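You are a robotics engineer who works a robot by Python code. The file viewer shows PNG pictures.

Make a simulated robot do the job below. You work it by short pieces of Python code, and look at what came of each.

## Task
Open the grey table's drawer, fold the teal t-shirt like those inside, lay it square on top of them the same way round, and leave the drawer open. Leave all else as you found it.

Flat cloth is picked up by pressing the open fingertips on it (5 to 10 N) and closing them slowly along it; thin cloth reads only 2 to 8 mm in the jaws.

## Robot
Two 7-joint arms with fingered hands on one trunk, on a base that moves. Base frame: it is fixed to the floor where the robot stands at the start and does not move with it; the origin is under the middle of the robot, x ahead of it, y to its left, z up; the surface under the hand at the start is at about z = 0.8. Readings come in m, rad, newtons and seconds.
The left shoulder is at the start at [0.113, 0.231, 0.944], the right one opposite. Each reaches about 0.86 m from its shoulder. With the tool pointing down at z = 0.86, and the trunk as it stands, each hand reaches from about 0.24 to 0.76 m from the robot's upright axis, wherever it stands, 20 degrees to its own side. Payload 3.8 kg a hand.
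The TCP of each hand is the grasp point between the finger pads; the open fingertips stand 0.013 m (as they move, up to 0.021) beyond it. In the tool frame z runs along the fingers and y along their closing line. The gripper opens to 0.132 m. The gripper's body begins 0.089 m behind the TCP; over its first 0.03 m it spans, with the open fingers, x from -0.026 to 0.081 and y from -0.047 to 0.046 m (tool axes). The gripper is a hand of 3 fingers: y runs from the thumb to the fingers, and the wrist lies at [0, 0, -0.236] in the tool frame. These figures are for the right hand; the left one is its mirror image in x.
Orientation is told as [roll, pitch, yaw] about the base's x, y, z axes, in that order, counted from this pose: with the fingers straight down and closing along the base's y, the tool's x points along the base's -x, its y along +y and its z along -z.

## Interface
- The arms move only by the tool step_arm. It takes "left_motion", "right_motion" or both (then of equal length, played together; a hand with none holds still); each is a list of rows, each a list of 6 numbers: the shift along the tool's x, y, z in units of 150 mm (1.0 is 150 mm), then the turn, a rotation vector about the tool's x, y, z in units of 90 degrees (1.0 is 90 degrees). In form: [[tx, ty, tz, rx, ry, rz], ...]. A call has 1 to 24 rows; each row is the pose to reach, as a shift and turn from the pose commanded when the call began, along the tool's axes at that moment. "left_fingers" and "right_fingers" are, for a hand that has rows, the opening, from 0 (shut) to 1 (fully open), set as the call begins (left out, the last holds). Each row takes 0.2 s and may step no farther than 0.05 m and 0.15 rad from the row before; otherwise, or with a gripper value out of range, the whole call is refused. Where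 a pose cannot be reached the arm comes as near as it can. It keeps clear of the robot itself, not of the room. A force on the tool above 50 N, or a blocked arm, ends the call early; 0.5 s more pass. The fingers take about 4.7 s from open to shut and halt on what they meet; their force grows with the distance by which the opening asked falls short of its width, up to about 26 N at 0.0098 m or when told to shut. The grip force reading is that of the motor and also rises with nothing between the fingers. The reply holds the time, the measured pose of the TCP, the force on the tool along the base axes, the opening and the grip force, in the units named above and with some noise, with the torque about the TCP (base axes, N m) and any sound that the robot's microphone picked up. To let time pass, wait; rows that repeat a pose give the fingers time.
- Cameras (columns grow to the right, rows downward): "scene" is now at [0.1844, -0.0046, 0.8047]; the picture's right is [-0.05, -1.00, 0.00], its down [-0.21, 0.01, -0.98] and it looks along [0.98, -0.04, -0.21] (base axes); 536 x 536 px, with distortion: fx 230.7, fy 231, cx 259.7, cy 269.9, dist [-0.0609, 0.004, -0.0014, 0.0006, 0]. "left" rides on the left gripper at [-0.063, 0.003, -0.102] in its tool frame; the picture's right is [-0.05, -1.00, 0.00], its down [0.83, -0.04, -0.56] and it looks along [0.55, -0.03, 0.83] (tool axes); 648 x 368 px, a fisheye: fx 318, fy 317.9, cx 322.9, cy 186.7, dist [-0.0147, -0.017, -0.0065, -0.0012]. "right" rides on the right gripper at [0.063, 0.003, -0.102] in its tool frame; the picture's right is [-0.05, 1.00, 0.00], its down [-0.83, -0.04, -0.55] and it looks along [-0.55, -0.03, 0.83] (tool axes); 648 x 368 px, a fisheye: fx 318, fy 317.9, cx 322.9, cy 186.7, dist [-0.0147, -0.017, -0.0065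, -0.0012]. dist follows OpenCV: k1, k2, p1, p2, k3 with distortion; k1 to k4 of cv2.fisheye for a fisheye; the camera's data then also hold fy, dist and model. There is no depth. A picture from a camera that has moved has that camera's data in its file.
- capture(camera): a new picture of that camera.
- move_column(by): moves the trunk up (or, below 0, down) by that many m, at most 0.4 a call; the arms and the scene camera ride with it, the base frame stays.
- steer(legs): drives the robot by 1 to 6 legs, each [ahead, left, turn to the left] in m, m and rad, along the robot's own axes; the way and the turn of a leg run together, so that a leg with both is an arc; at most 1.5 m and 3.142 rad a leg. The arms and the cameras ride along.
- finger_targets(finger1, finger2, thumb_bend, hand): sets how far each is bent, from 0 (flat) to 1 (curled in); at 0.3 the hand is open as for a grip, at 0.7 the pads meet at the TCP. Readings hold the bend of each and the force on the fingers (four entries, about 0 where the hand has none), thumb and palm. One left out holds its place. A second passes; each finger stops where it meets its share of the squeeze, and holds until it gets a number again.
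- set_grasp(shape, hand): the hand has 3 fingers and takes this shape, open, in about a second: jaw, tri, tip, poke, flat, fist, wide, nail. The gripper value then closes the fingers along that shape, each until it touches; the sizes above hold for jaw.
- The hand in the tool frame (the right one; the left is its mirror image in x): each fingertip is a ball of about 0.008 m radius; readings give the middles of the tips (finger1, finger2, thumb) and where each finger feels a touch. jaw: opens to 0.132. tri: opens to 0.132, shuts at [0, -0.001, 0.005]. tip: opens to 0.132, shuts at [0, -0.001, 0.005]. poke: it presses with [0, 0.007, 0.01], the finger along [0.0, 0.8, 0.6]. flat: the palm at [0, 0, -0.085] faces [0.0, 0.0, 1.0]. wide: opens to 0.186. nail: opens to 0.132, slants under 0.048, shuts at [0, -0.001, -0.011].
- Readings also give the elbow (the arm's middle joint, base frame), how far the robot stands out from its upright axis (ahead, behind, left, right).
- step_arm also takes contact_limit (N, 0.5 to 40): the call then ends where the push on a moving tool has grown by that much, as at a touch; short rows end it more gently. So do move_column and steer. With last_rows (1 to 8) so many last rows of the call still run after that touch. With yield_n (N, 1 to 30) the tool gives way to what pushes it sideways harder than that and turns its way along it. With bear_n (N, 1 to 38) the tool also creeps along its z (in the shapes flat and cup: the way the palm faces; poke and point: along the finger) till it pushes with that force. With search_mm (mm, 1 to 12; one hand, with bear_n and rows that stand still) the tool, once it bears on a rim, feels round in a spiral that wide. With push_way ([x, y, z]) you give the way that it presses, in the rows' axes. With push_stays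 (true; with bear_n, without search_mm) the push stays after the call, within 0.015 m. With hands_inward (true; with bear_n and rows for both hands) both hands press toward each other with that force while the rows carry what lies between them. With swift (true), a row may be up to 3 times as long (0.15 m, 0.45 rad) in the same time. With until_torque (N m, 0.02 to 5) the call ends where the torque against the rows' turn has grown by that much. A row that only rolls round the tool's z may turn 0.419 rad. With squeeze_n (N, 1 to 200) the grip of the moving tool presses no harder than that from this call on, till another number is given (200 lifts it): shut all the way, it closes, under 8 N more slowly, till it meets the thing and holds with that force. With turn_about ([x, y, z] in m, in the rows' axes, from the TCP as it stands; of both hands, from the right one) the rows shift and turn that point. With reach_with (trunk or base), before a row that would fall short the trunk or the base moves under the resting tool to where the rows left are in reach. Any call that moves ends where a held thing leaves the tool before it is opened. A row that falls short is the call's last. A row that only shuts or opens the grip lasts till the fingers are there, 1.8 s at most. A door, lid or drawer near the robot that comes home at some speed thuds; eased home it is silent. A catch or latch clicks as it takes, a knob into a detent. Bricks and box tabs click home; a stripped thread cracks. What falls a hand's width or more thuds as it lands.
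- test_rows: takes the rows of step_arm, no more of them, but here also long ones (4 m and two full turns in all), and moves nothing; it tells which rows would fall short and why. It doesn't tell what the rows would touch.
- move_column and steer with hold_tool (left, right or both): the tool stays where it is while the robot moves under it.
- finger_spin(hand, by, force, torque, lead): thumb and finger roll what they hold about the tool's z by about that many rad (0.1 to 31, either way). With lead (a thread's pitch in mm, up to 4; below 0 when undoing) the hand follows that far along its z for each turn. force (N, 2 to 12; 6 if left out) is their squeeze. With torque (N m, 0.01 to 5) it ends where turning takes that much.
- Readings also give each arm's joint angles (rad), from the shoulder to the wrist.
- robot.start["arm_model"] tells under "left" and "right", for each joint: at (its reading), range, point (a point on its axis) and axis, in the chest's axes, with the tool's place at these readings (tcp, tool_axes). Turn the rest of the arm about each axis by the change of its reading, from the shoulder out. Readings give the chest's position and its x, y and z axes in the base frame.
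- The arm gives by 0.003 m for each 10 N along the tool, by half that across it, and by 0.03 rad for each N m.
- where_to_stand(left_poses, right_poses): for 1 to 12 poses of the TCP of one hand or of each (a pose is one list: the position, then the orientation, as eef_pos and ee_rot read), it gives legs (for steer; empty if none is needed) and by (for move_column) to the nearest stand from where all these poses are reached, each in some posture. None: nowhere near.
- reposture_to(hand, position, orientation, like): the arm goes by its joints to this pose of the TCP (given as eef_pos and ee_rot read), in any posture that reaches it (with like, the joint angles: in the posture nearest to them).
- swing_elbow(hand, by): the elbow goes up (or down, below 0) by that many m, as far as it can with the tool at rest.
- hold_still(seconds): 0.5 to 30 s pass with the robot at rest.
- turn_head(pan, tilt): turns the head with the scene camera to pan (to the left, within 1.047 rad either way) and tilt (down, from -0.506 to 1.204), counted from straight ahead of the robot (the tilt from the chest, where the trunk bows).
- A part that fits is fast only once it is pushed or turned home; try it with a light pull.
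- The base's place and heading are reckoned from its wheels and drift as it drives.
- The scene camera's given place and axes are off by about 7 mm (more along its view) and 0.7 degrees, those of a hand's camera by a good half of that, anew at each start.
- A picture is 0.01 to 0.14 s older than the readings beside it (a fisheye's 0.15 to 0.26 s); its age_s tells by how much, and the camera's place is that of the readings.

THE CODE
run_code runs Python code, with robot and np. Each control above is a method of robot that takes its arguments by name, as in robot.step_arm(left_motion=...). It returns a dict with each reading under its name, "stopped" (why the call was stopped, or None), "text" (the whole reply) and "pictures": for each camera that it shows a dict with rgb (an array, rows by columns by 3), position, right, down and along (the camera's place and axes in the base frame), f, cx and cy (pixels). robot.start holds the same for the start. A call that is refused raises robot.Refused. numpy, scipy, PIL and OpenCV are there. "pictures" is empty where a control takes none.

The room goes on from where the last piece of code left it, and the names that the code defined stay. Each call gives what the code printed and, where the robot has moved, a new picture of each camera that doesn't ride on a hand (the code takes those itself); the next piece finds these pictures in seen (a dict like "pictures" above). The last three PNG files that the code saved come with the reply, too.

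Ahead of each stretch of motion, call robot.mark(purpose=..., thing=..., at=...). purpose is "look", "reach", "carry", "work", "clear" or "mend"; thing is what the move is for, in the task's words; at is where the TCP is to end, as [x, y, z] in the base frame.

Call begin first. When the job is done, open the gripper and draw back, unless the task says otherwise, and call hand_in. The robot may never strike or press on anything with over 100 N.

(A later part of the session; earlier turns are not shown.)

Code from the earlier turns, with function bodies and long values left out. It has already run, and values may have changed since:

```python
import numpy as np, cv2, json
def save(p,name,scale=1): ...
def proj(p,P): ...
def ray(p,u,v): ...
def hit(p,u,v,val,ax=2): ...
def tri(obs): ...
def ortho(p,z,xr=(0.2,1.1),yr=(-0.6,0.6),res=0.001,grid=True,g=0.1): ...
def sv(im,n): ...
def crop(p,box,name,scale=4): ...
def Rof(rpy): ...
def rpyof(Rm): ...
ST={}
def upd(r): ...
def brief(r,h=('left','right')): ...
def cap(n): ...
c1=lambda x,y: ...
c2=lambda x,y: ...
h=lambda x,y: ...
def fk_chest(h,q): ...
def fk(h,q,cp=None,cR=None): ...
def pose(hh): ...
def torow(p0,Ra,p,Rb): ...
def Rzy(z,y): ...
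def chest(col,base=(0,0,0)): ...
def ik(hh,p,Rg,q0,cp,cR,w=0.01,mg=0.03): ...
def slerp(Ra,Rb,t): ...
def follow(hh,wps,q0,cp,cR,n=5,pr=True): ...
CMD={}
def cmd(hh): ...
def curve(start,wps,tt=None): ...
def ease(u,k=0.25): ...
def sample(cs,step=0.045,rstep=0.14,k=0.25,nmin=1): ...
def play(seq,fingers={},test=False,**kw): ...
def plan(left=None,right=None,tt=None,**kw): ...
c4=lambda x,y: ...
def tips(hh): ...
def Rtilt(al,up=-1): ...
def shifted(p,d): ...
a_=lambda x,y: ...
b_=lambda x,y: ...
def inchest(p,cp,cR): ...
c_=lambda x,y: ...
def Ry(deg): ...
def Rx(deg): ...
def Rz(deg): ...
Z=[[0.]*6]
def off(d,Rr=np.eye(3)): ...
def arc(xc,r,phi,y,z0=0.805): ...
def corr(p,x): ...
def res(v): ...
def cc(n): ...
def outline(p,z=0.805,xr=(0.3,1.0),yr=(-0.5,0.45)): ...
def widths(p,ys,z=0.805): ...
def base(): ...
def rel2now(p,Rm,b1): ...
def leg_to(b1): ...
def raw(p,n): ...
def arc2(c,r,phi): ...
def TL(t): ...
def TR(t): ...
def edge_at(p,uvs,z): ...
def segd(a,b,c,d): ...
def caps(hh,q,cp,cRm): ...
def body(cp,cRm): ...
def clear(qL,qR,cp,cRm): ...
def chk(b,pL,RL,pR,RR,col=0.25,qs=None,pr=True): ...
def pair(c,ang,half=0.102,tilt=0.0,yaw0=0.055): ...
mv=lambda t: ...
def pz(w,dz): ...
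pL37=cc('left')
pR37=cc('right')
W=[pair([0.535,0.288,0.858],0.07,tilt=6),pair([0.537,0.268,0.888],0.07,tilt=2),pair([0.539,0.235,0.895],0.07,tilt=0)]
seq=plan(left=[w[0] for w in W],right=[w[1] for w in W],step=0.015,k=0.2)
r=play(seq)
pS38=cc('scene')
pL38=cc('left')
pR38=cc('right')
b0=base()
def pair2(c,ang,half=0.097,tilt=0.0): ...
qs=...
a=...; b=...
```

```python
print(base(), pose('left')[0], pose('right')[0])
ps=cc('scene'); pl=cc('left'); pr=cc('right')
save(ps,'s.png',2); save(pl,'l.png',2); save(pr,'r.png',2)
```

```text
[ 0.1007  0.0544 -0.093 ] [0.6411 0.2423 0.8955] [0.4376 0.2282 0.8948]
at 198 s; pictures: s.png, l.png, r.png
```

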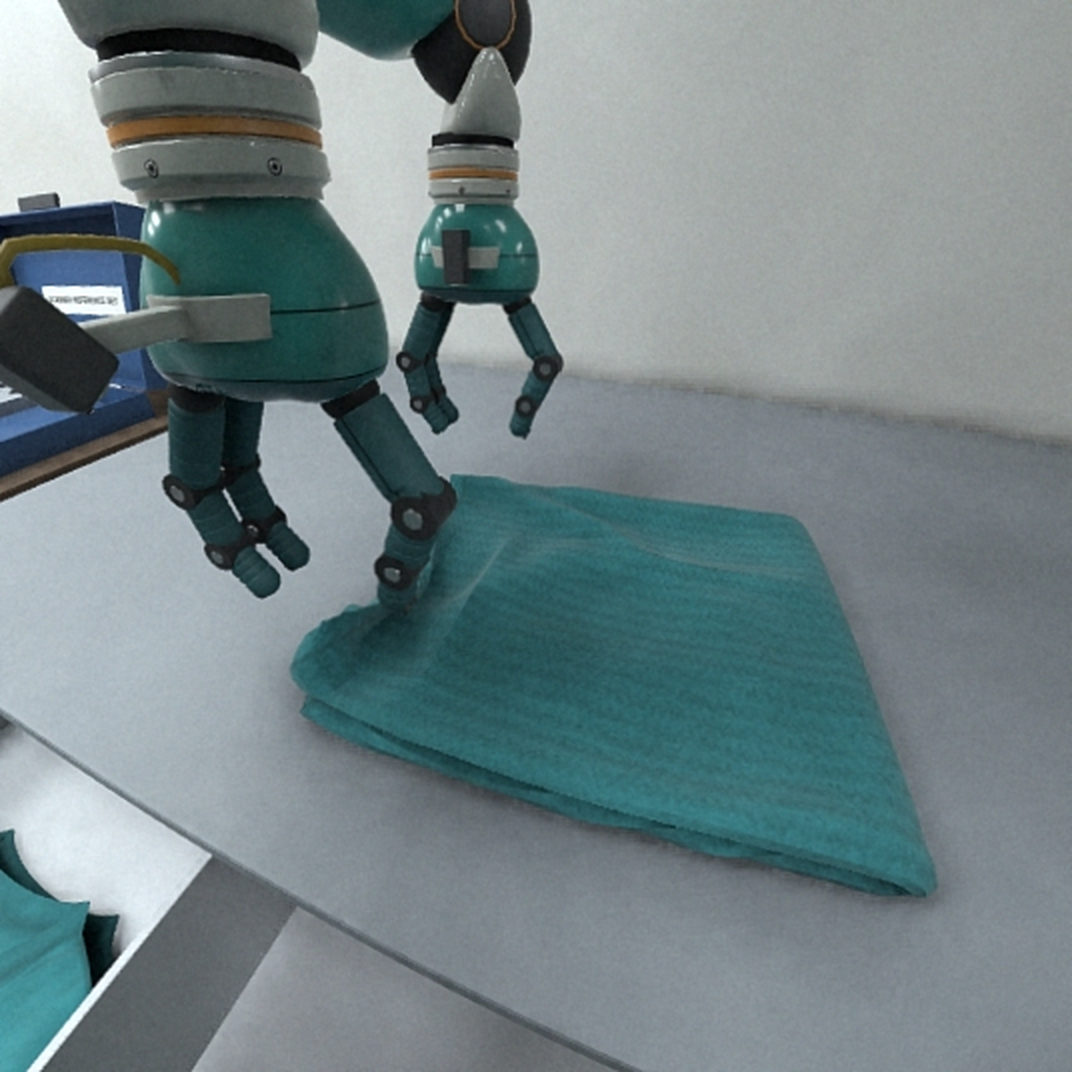

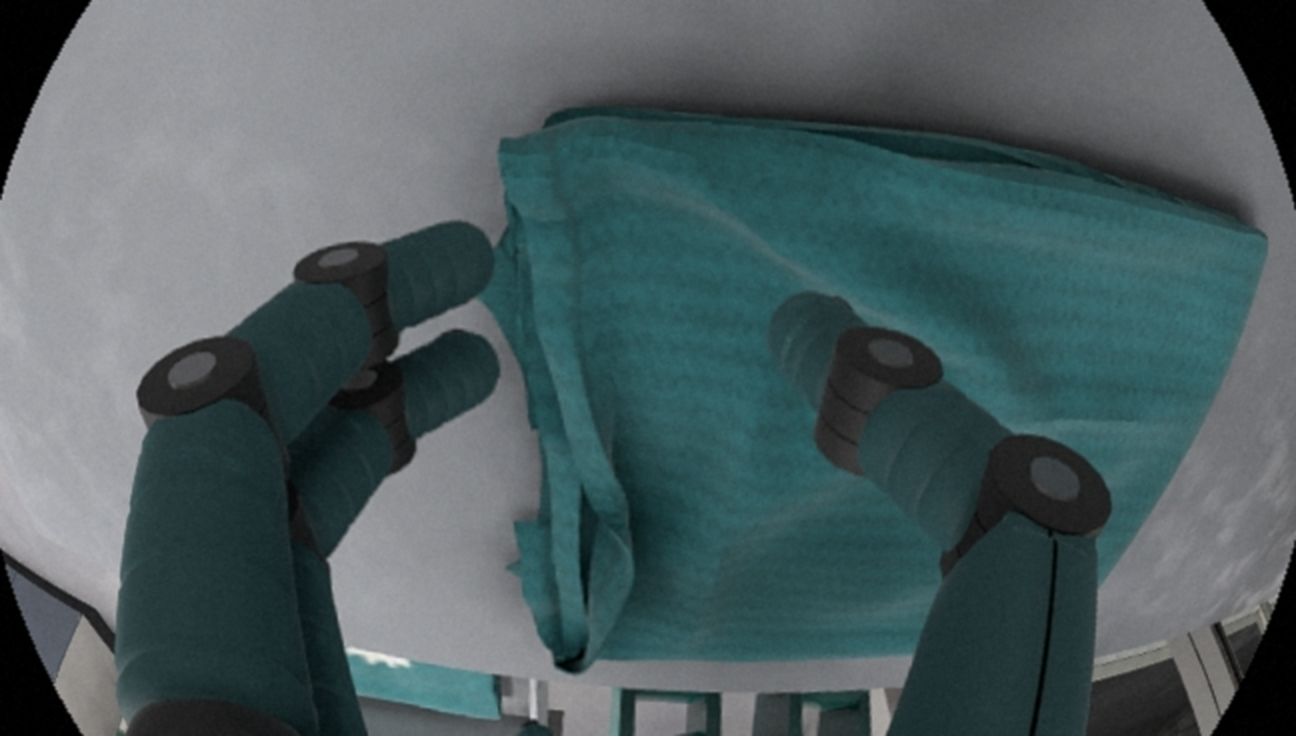

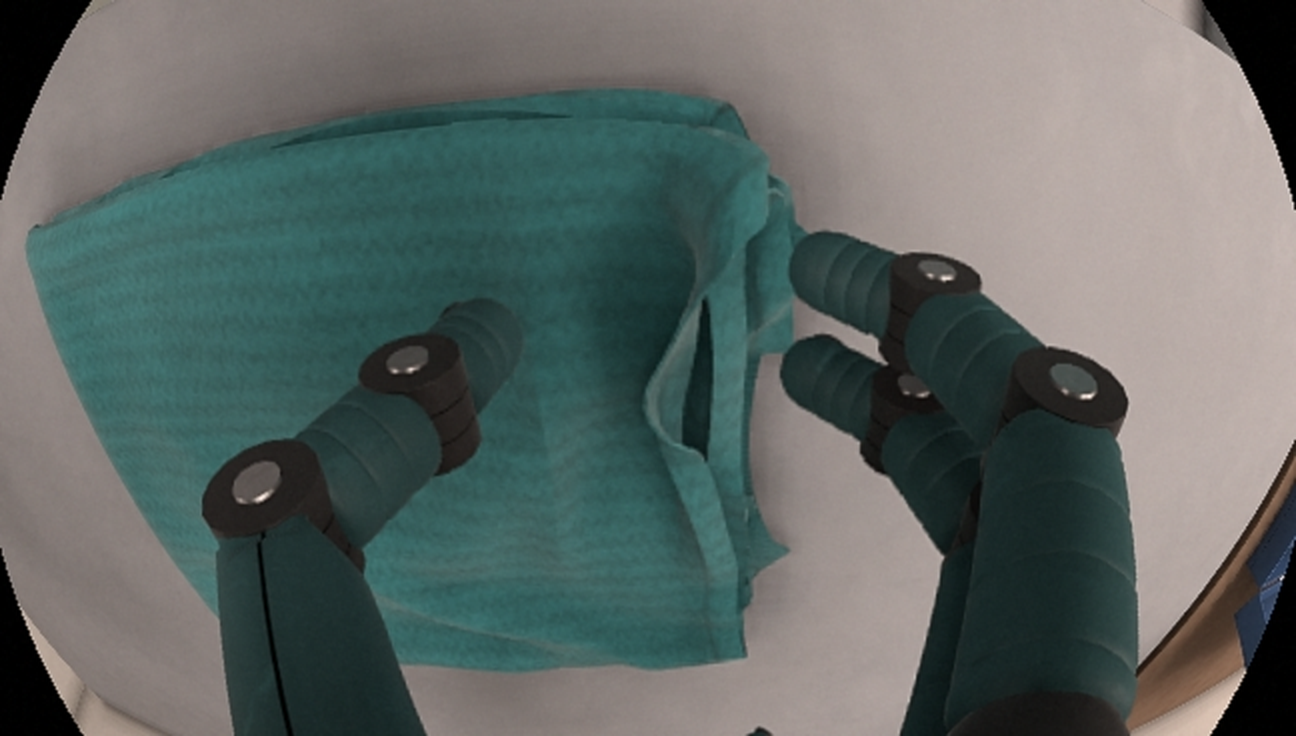

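```python
(pL,Rp),(pR,_)=pair2([0.535,0.2205,0.835],0.085)
robot.mark(purpose='reach',thing='teal t-shirt (folded, collar-end corners)',at=[float(x) for x in (pL+pR)/2-[0,0,0.018]])
seq=plan(left=[(pL+[0,0,0.025],Rp),(pL,Rp)],right=[(pR+[0,0,0.025],Rp),(pR,Rp)],step=0.015)
r=play(seq,fingers={'left':0.48,'right':0.48}); brief(r)
r=upd(robot.step_arm(left_motion=Z*7,right_motion=Z*7,bear_n=8)); CMD.clear(); brief(r)
print(tips('left'),tips('right'))
pl=cc('left'); pr=cc('right'); save(pl,'l.png',2); save(pr,'r.png',2)
```

```text
t 199.2 stopped None {"left joints allow a turn about the tool's z of": [2.443, -3.84], "right joints allow a turn about the tool's z of": [3.491, -2.793]}
left pos [0.6318, 0.2286, 0.8359] rot [0.002, 0.003, 0.08] F [0.4, -0.1, 0.0] w 0.0628 gf 0.1 elbow [0.4499, 0.425, 1.204] q [1.627, 0.949, -1.749, 1.496, -1.431, 1.101, -0.562]
right pos [0.4393, 0.2122, 0.8352] rot [0.002, -0.004, 0.087] F [-0.3, -0.5, 0.1] w 0.0624 gf 0.1 elbow [0.4161, -0.075, 1.153] q [1.73, -0.002, -1.548, 1.333, 1.529, -1.299, -0.061]
base [0.1007, 0.0544, -0.093] chest [0.0913, 0.0586, 1.1766] [0.9821, -0.0905, -0.165] trunk [-0.472, 0.009] out [0.6, 0.28, 0.48, 0.32] head [0.449, 0.62]
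t 201.2 stopped None {'left_mean force': [0.4, -0.04, 2.8], 'right_mean force': [-0.06, -0.4, 2.57], "left joints allow a turn about the tool's z of": [2.443, -3.84], "right joints allow a turn about the tool's z of": [3.142, -2.793]}
left pos [0.6323, 0.228, 0.8191] rot [-0.002, -0.002, 0.084] F [0.4, 0.4, 7.6] w 0.0628 gf 0.0 elbow [0.4519, 0.4219, 1.194] q [1.597, 0.929, -1.754, 1.473, -1.45, 1.072, -0.557]
right pos [0.4384, 0.2127, 0.8206] rot [0.002, -0.004, 0.087] F [0.4, -0.3, 6.7] w 0.0628 gf 0.0 elbow [0.4141, -0.073, 1.1429] q [1.703, -0.017, -1.566, 1.311, 1.51, -1.281, -0.068]
base [0.1007, 0.0544, -0.093] chest [0.0905, 0.0585, 1.1767] [0.9823, -0.0905, -0.1638] trunk [-0.472, 0.009] out [0.6, 0.28, 0.48, 0.32] head [0.449, 0.62]
[[0.64063822 0.26973626 0.81384182]
 [0.61694643 0.26623796 0.81469702]
 [0.63528185 0.18790168 0.81557961]] [[0.42302124 0.25001579 0.81512865]
 [0.44635244 0.25295335 0.81562445]
 [0.44165351 0.17213757 0.81641744]]
at 201 s; pictures: scene, l.png, r.png
```

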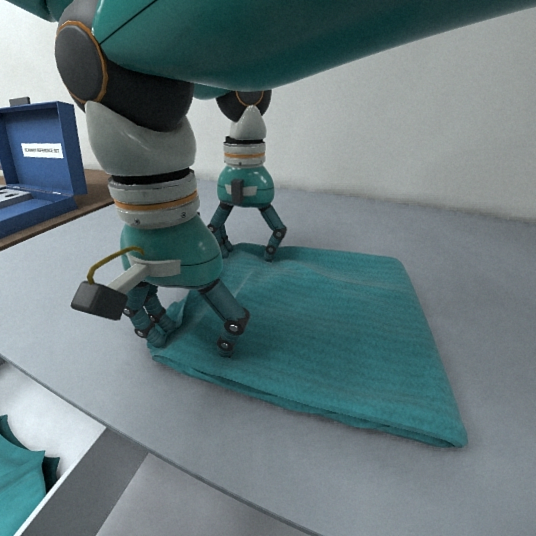

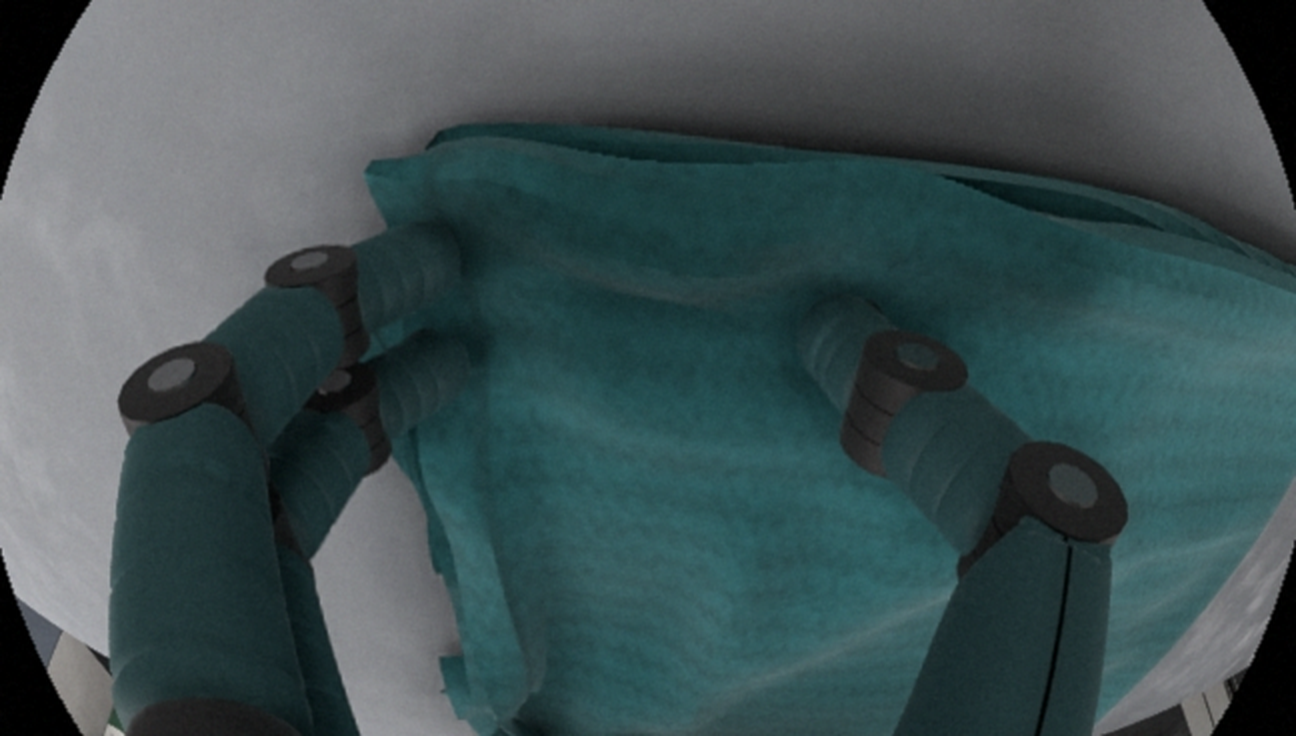

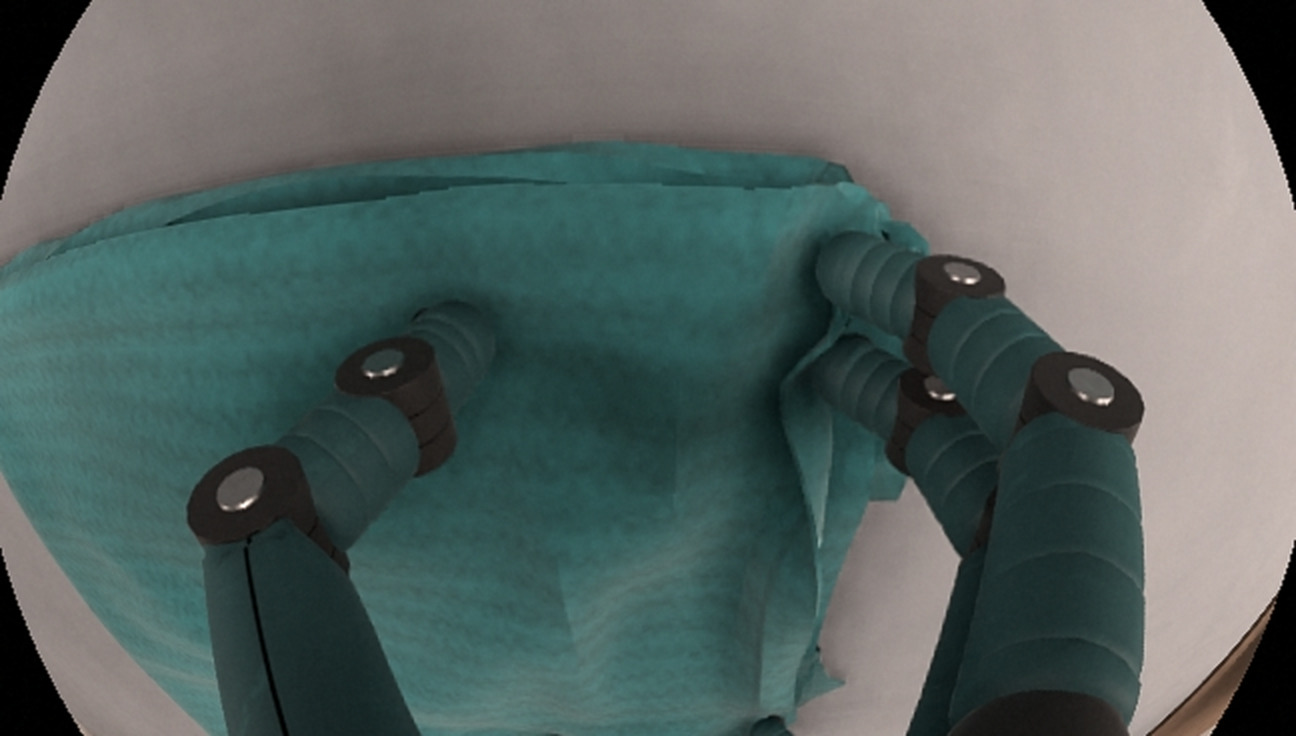

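```python
robot.mark(purpose='work',thing='teal t-shirt (pinch the folded packet)',at=[0.535,0.2205,0.819])
r=upd(robot.step_arm(left_motion=Z*8,right_motion=Z*8,left_fingers=0,right_fingers=0,bear_n=8)); CMD.clear(); brief(r)
ps=cc('scene'); pl=cc('left'); pr=cc('right'); save(ps,'s.png',2); save(pl,'l.png',2); save(pr,'r.png',2)
```

```text
t 207.0 stopped None {'left_mean force': [-1.0, 0.77, 8.15], 'right_mean force': [-0.15, 0.5, 8.12], "left joints allow a turn about the tool's z of": [2.443, -3.84], "right joints allow a turn about the tool's z of": [3.142, -2.793]}
left pos [0.6316, 0.2282, 0.8196] rot [-0.002, 0.0, 0.084] F [-1.6, 0.8, 7.2] w 0.0148 gf 25.6 elbow [0.451, 0.4219, 1.194] q [1.595, 0.93, -1.751, 1.475, -1.45, 1.073, -0.557]
right pos [0.439, 0.2132, 0.8196] rot [0.002, -0.005, 0.089] F [-0.2, 0.5, 8.3] w 0.0144 gf 25.9 elbow [0.414, -0.072, 1.142] q [1.702, -0.019, -1.566, 1.306, 1.506, -1.281, -0.072]
base [0.1007, 0.0544, -0.093] chest [0.0903, 0.0586, 1.1766] [0.9823, -0.0905, -0.1642] trunk [-0.472, 0.009] out [0.6, 0.28, 0.48, 0.32] head [0.449, 0.62]
at 207 s; pictures: scene, s.png, l.png, r.png
```

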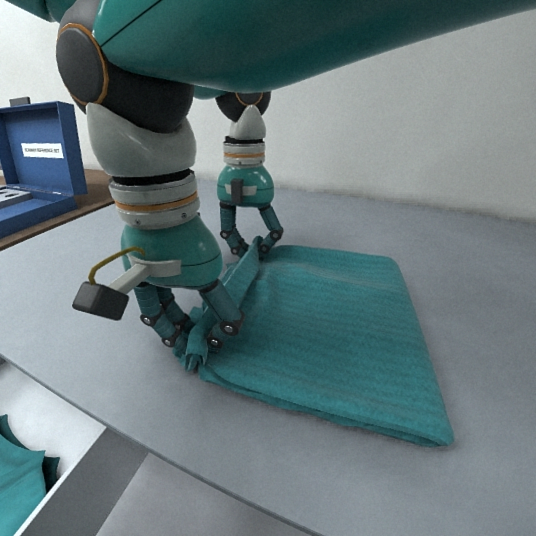

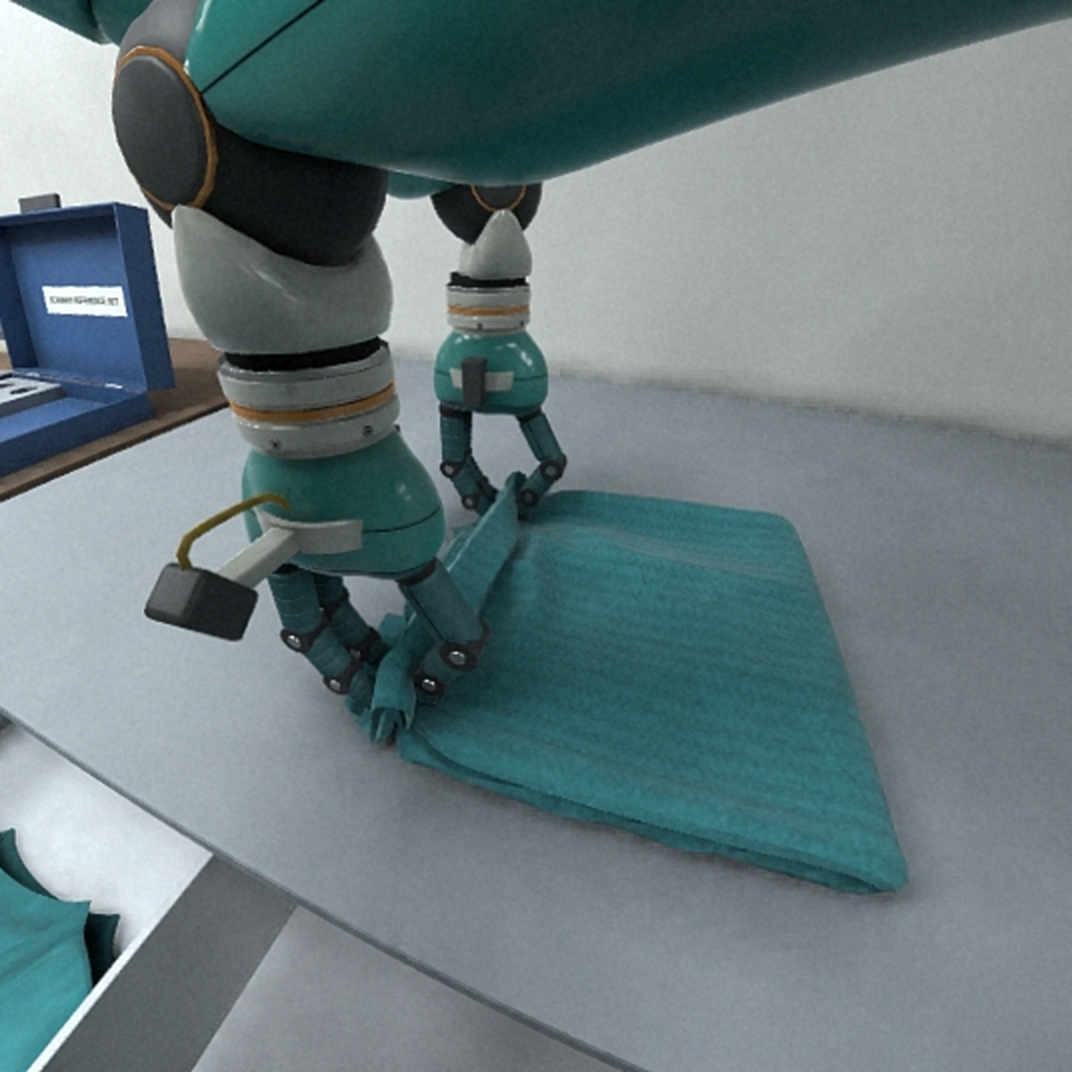

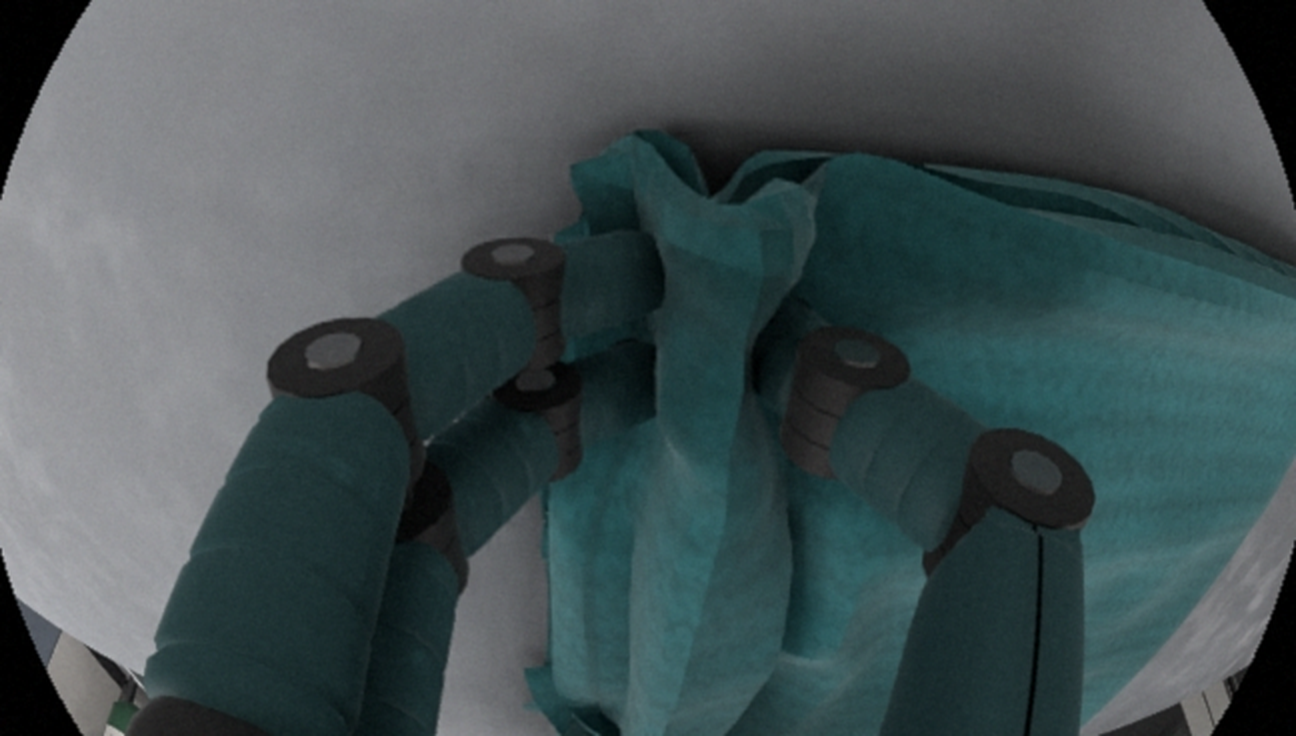

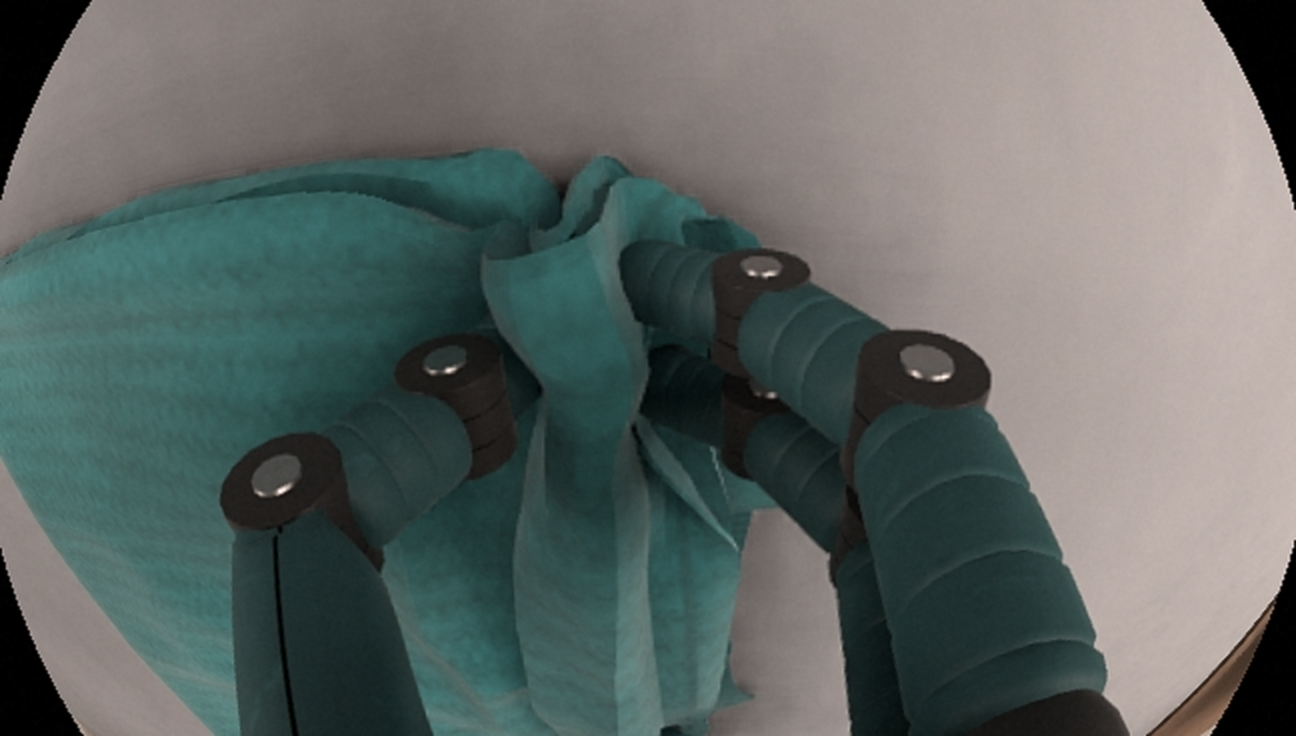

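```python
W=[pair2([0.535,0.218,0.85],0.085),pair2([0.537,0.198,0.91],0.085)]
robot.mark(purpose='carry',thing='teal t-shirt (folded)',at=[0.537,0.198,0.91])
seq=plan(left=[w[0] for w in W],right=[w[1] for w in W],step=0.012)
r=play(seq); brief(r)
ps=cc('scene'); pl=cc('left'); pr=cc('right'); save(ps,'s.png',2); save(pl,'l.png',2); save(pr,'r.png',2)
```

```text
t 209.6 stopped None {"left joints allow a turn about the tool's z of": [2.443, -3.84], "right joints allow a turn about the tool's z of": [2.967, -2.967]}
left pos [0.6338, 0.2071, 0.9069] rot [0.002, 0.0, 0.084] F [-0.5, -0.4, -0.9] w 0.0144 gf 26.1 elbow [0.4479, 0.4209, 1.238] q [1.733, 0.972, -1.686, 1.534, -1.374, 1.23, -0.525]
right pos [0.4406, 0.1891, 0.9071] rot [0.0, 0.004, 0.078] F [0.2, 0.0, -0.7] w 0.014 gf 26.1 elbow [0.428, -0.1059, 1.191] q [1.803, 0.129, -1.433, 1.489, 1.593, -1.408, -0.023]
base [0.1007, 0.0544, -0.093] chest [0.0913, 0.0587, 1.1766] [0.9821, -0.0905, -0.1651] trunk [-0.472, 0.009] out [0.6, 0.28, 0.47, 0.31] head [0.449, 0.62]
at 210 s; pictures: scene, s.png, l.png, r.png
```

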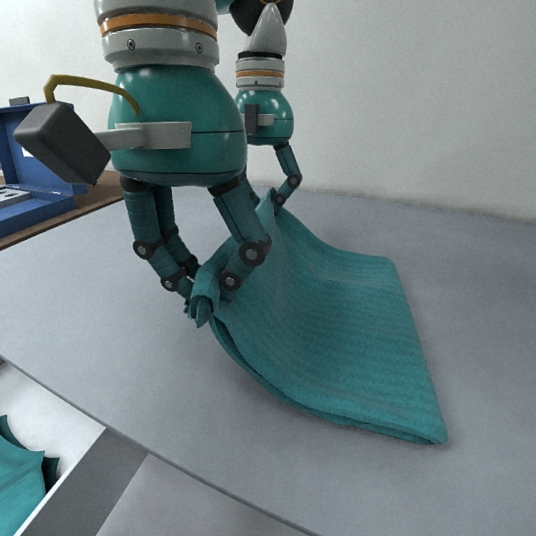

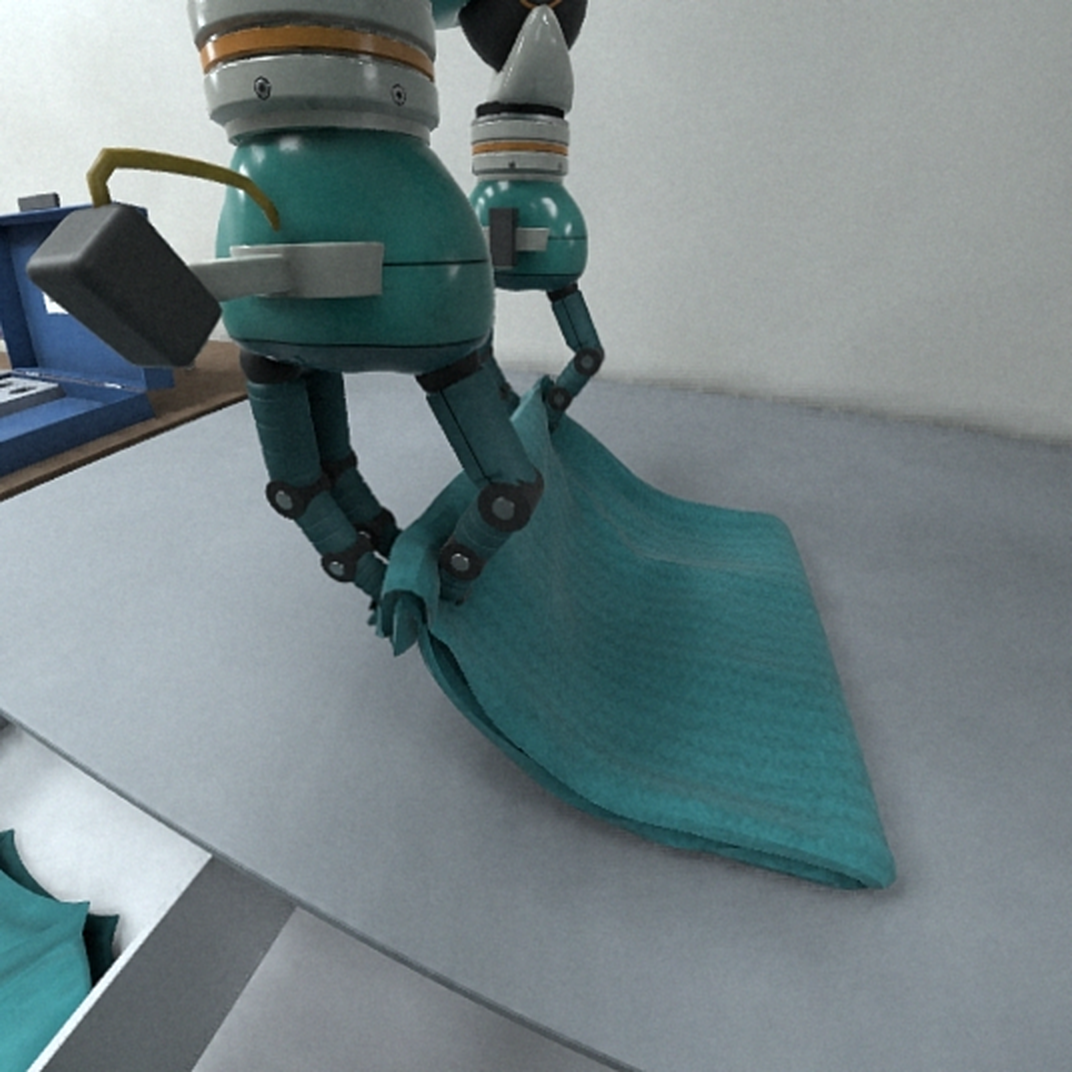

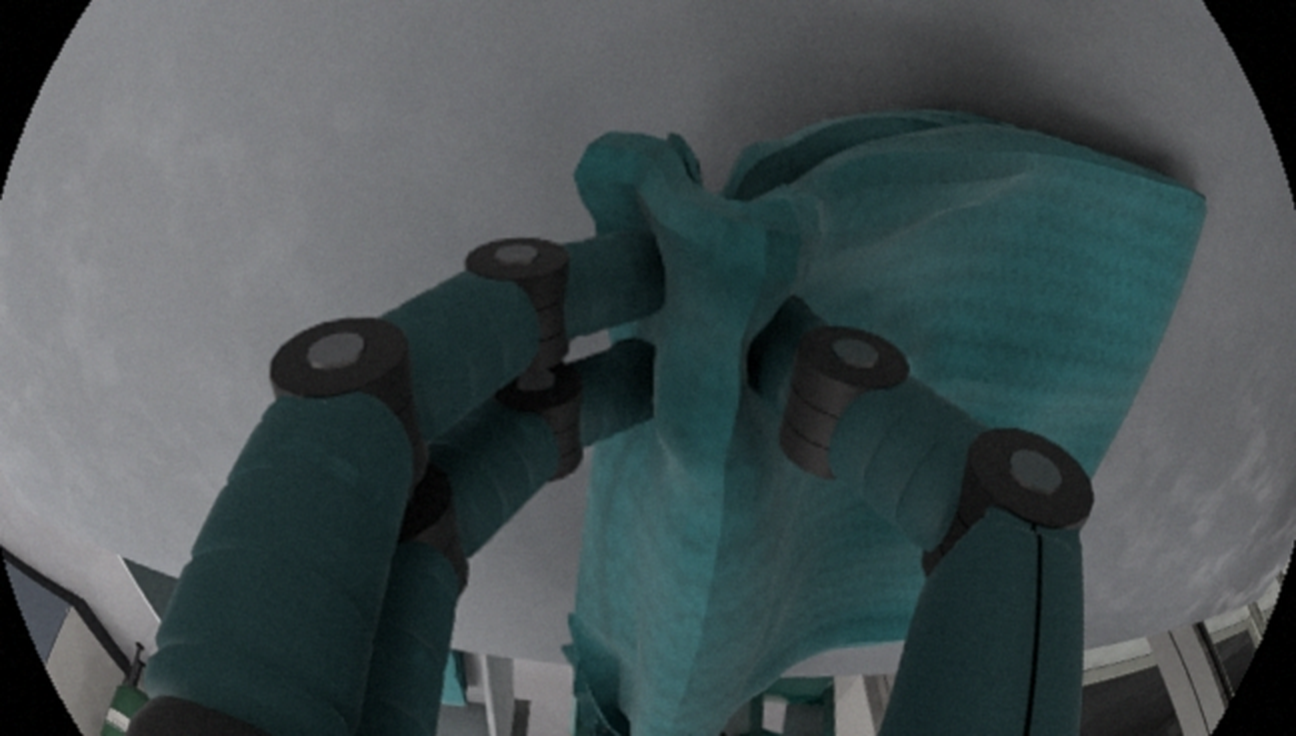

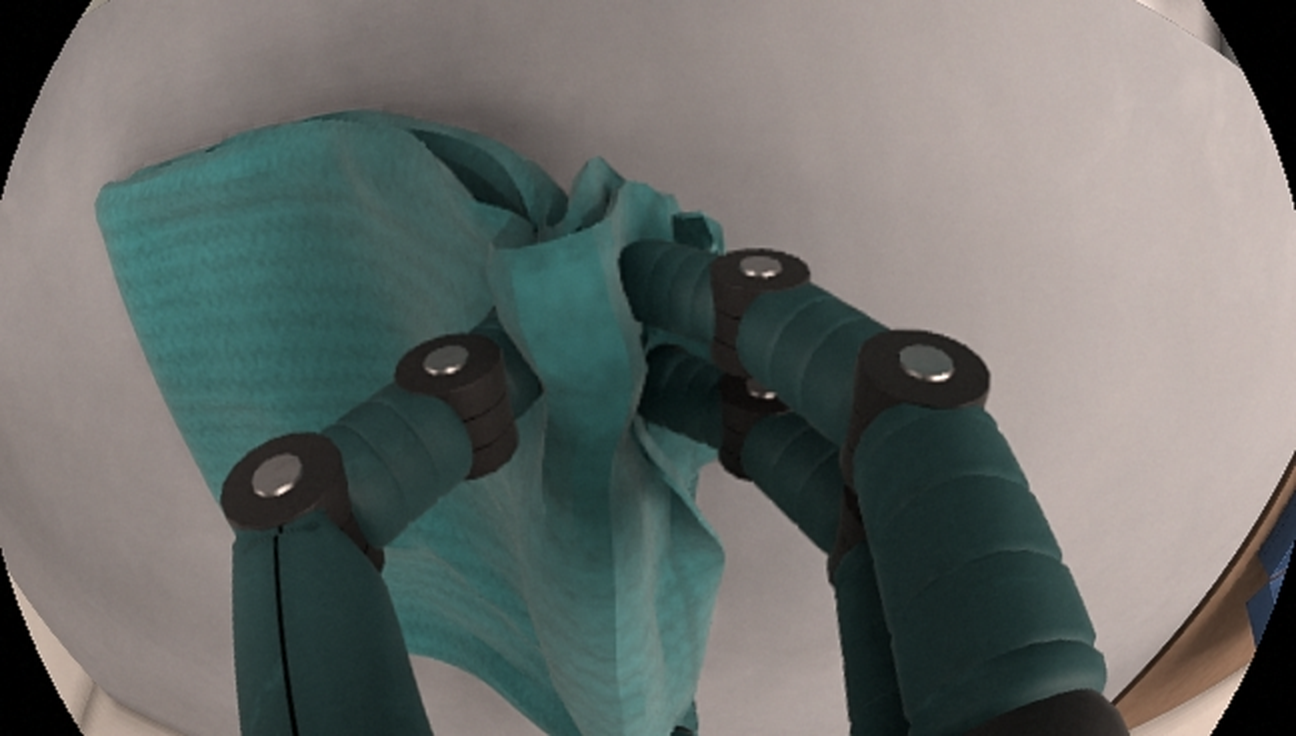

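```python
W=[pair2([0.54,0.165,0.965],0.085),pair2([0.55,0.10,1.07],0.085),pair2([0.55,0.06,1.125],0.3),pair2([0.54,0.03,1.13],0.9),pair2([0.52,0.015,1.13],1.478)]
seq=plan(left=[w[0] for w in W],right=[w[1] for w in W],step=0.018,rstep=0.07)
play(seq,test=True)
sp=[np.linalg.norm(a_[0]-b_[0]) for a_,b_ in zip(seq['left'],seq['right'])]; print(np.round([min(sp),max(sp)],4),len(sp))
```

```text
59 rows; ['every row is in reach']
[0.1925 0.1946] 59
at 210 s; pictures: scene
```

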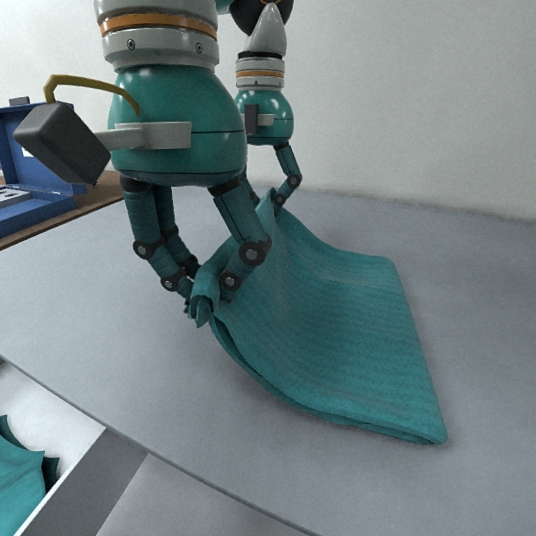

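```python
seq=plan(left=[w[0] for w in W],right=[w[1] for w in W],step=0.024,rstep=0.09)
print(len(seq['left']))
robot.mark(purpose='carry',thing='teal t-shirt (folded)',at=[0.52,0.015,1.13])
r=play(seq); brief(r)
r=upd(robot.turn_head(pan=0.0,tilt=0.62))
ps=cc('scene'); pl=cc('left'); pr=cc('right'); save(ps,'s.png',2); save(pl,'l.png',2); save(pr,'r.png',2)
```

```text
43
t 219.1 stopped None {"left joints allow a turn about the tool's z of": [4.363, -2.443], "right joints allow a turn about the tool's z of": [5.411, -1.222]}
left pos [0.5302, 0.1113, 1.1265] rot [0.003, -0.003, 1.475] F [0.2, -0.5, -1.0] w 0.0124 gf 26.1 elbow [0.4049, 0.3811, 1.3831] q [2.29, 0.969, -1.702, 1.735, -0.976, 1.452, 1.121]
right pos [0.5109, -0.0815, 1.1267] rot [0.007, 0.007, 1.47] F [-0.3, -0.2, -0.9] w 0.0132 gf 25.7 elbow [0.3759, -0.3378, 1.2981] q [1.913, 0.946, -1.171, 1.745, 1.925, -1.765, -1.861]
base [0.1007, 0.0544, -0.093] chest [0.0924, 0.0588, 1.1756] [0.9812, -0.0904, -0.1703] trunk [-0.472, 0.009] out [0.49, 0.28, 0.42, 0.43] head [0.449, 0.62]
at 221 s; pictures: scene, s.png, l.png, r.png
```

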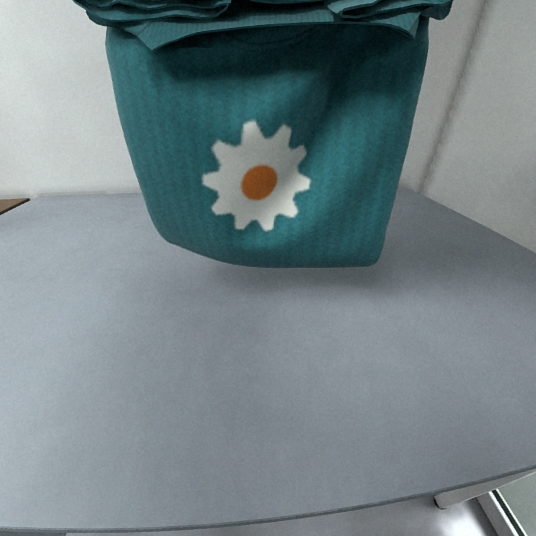

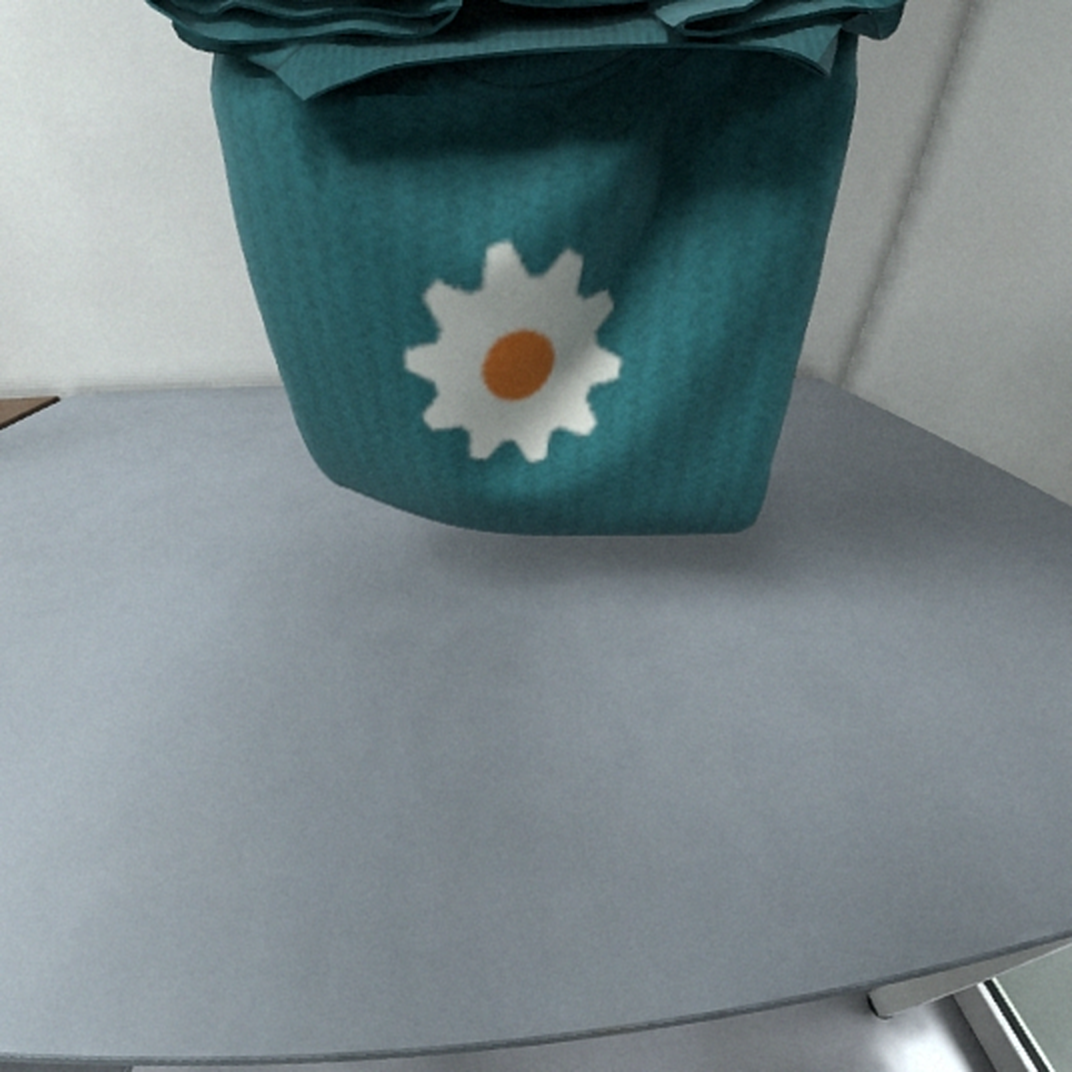

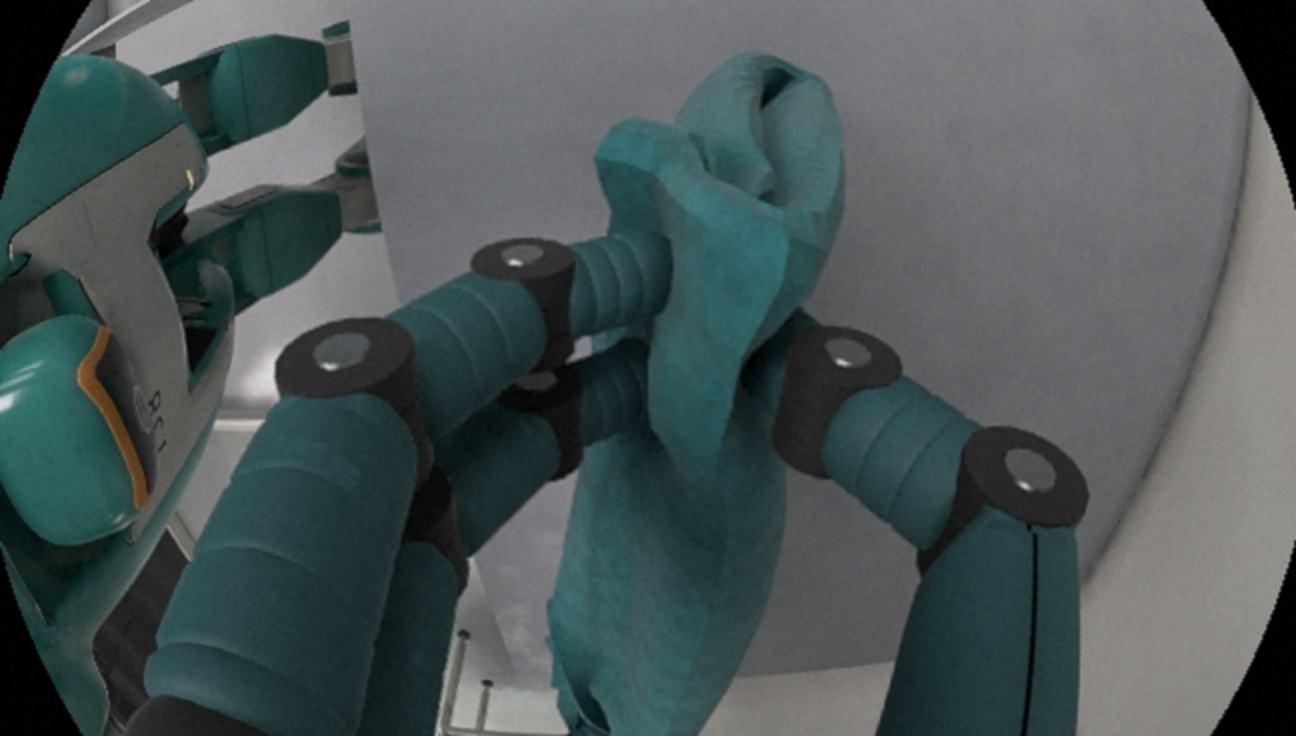

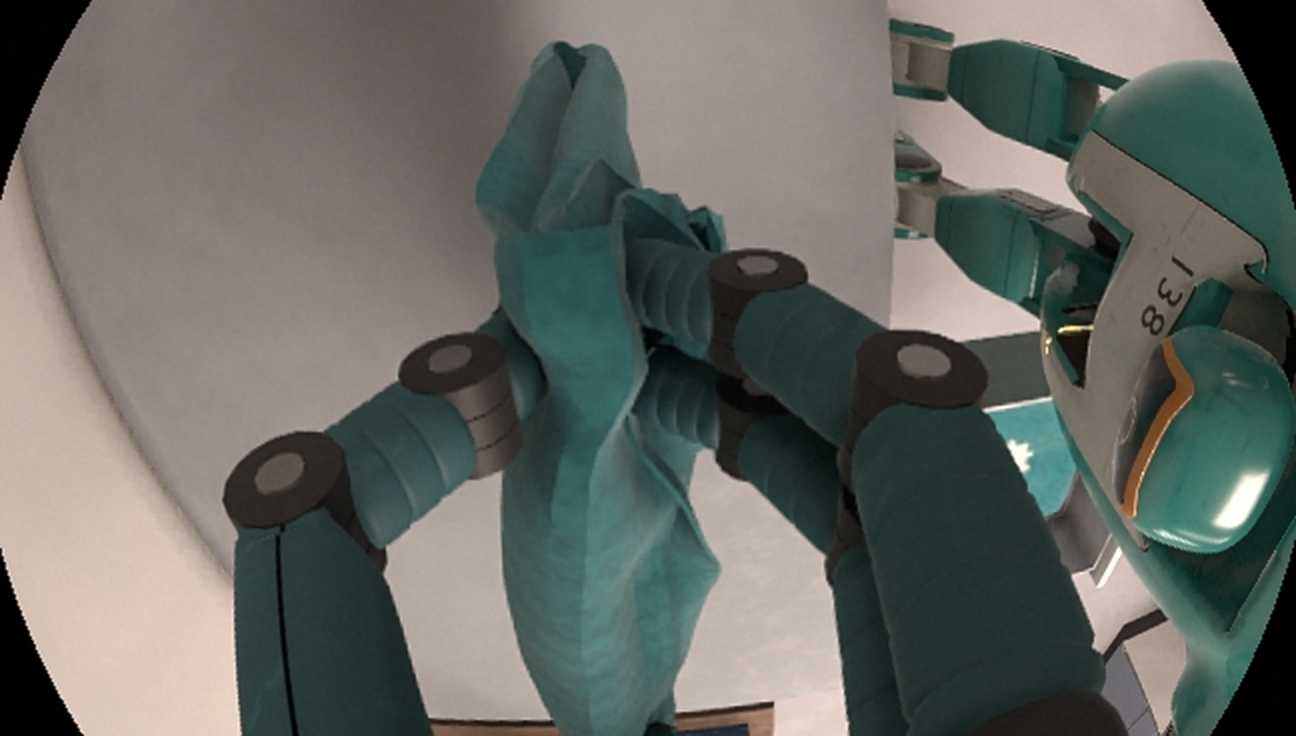

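```python
print([k for k in ST if 'joint' in k])
qn=(np.array(ST['left_joint_angles']) if 'left_joint_angles' in ST else None)
```

```text
['left_joint angles', 'right_joint angles', "left joints allow a turn about the tool's z of", "right joints allow a turn about the tool's z of"]
at 221 s; pictures: none, as the robot has not moved
```

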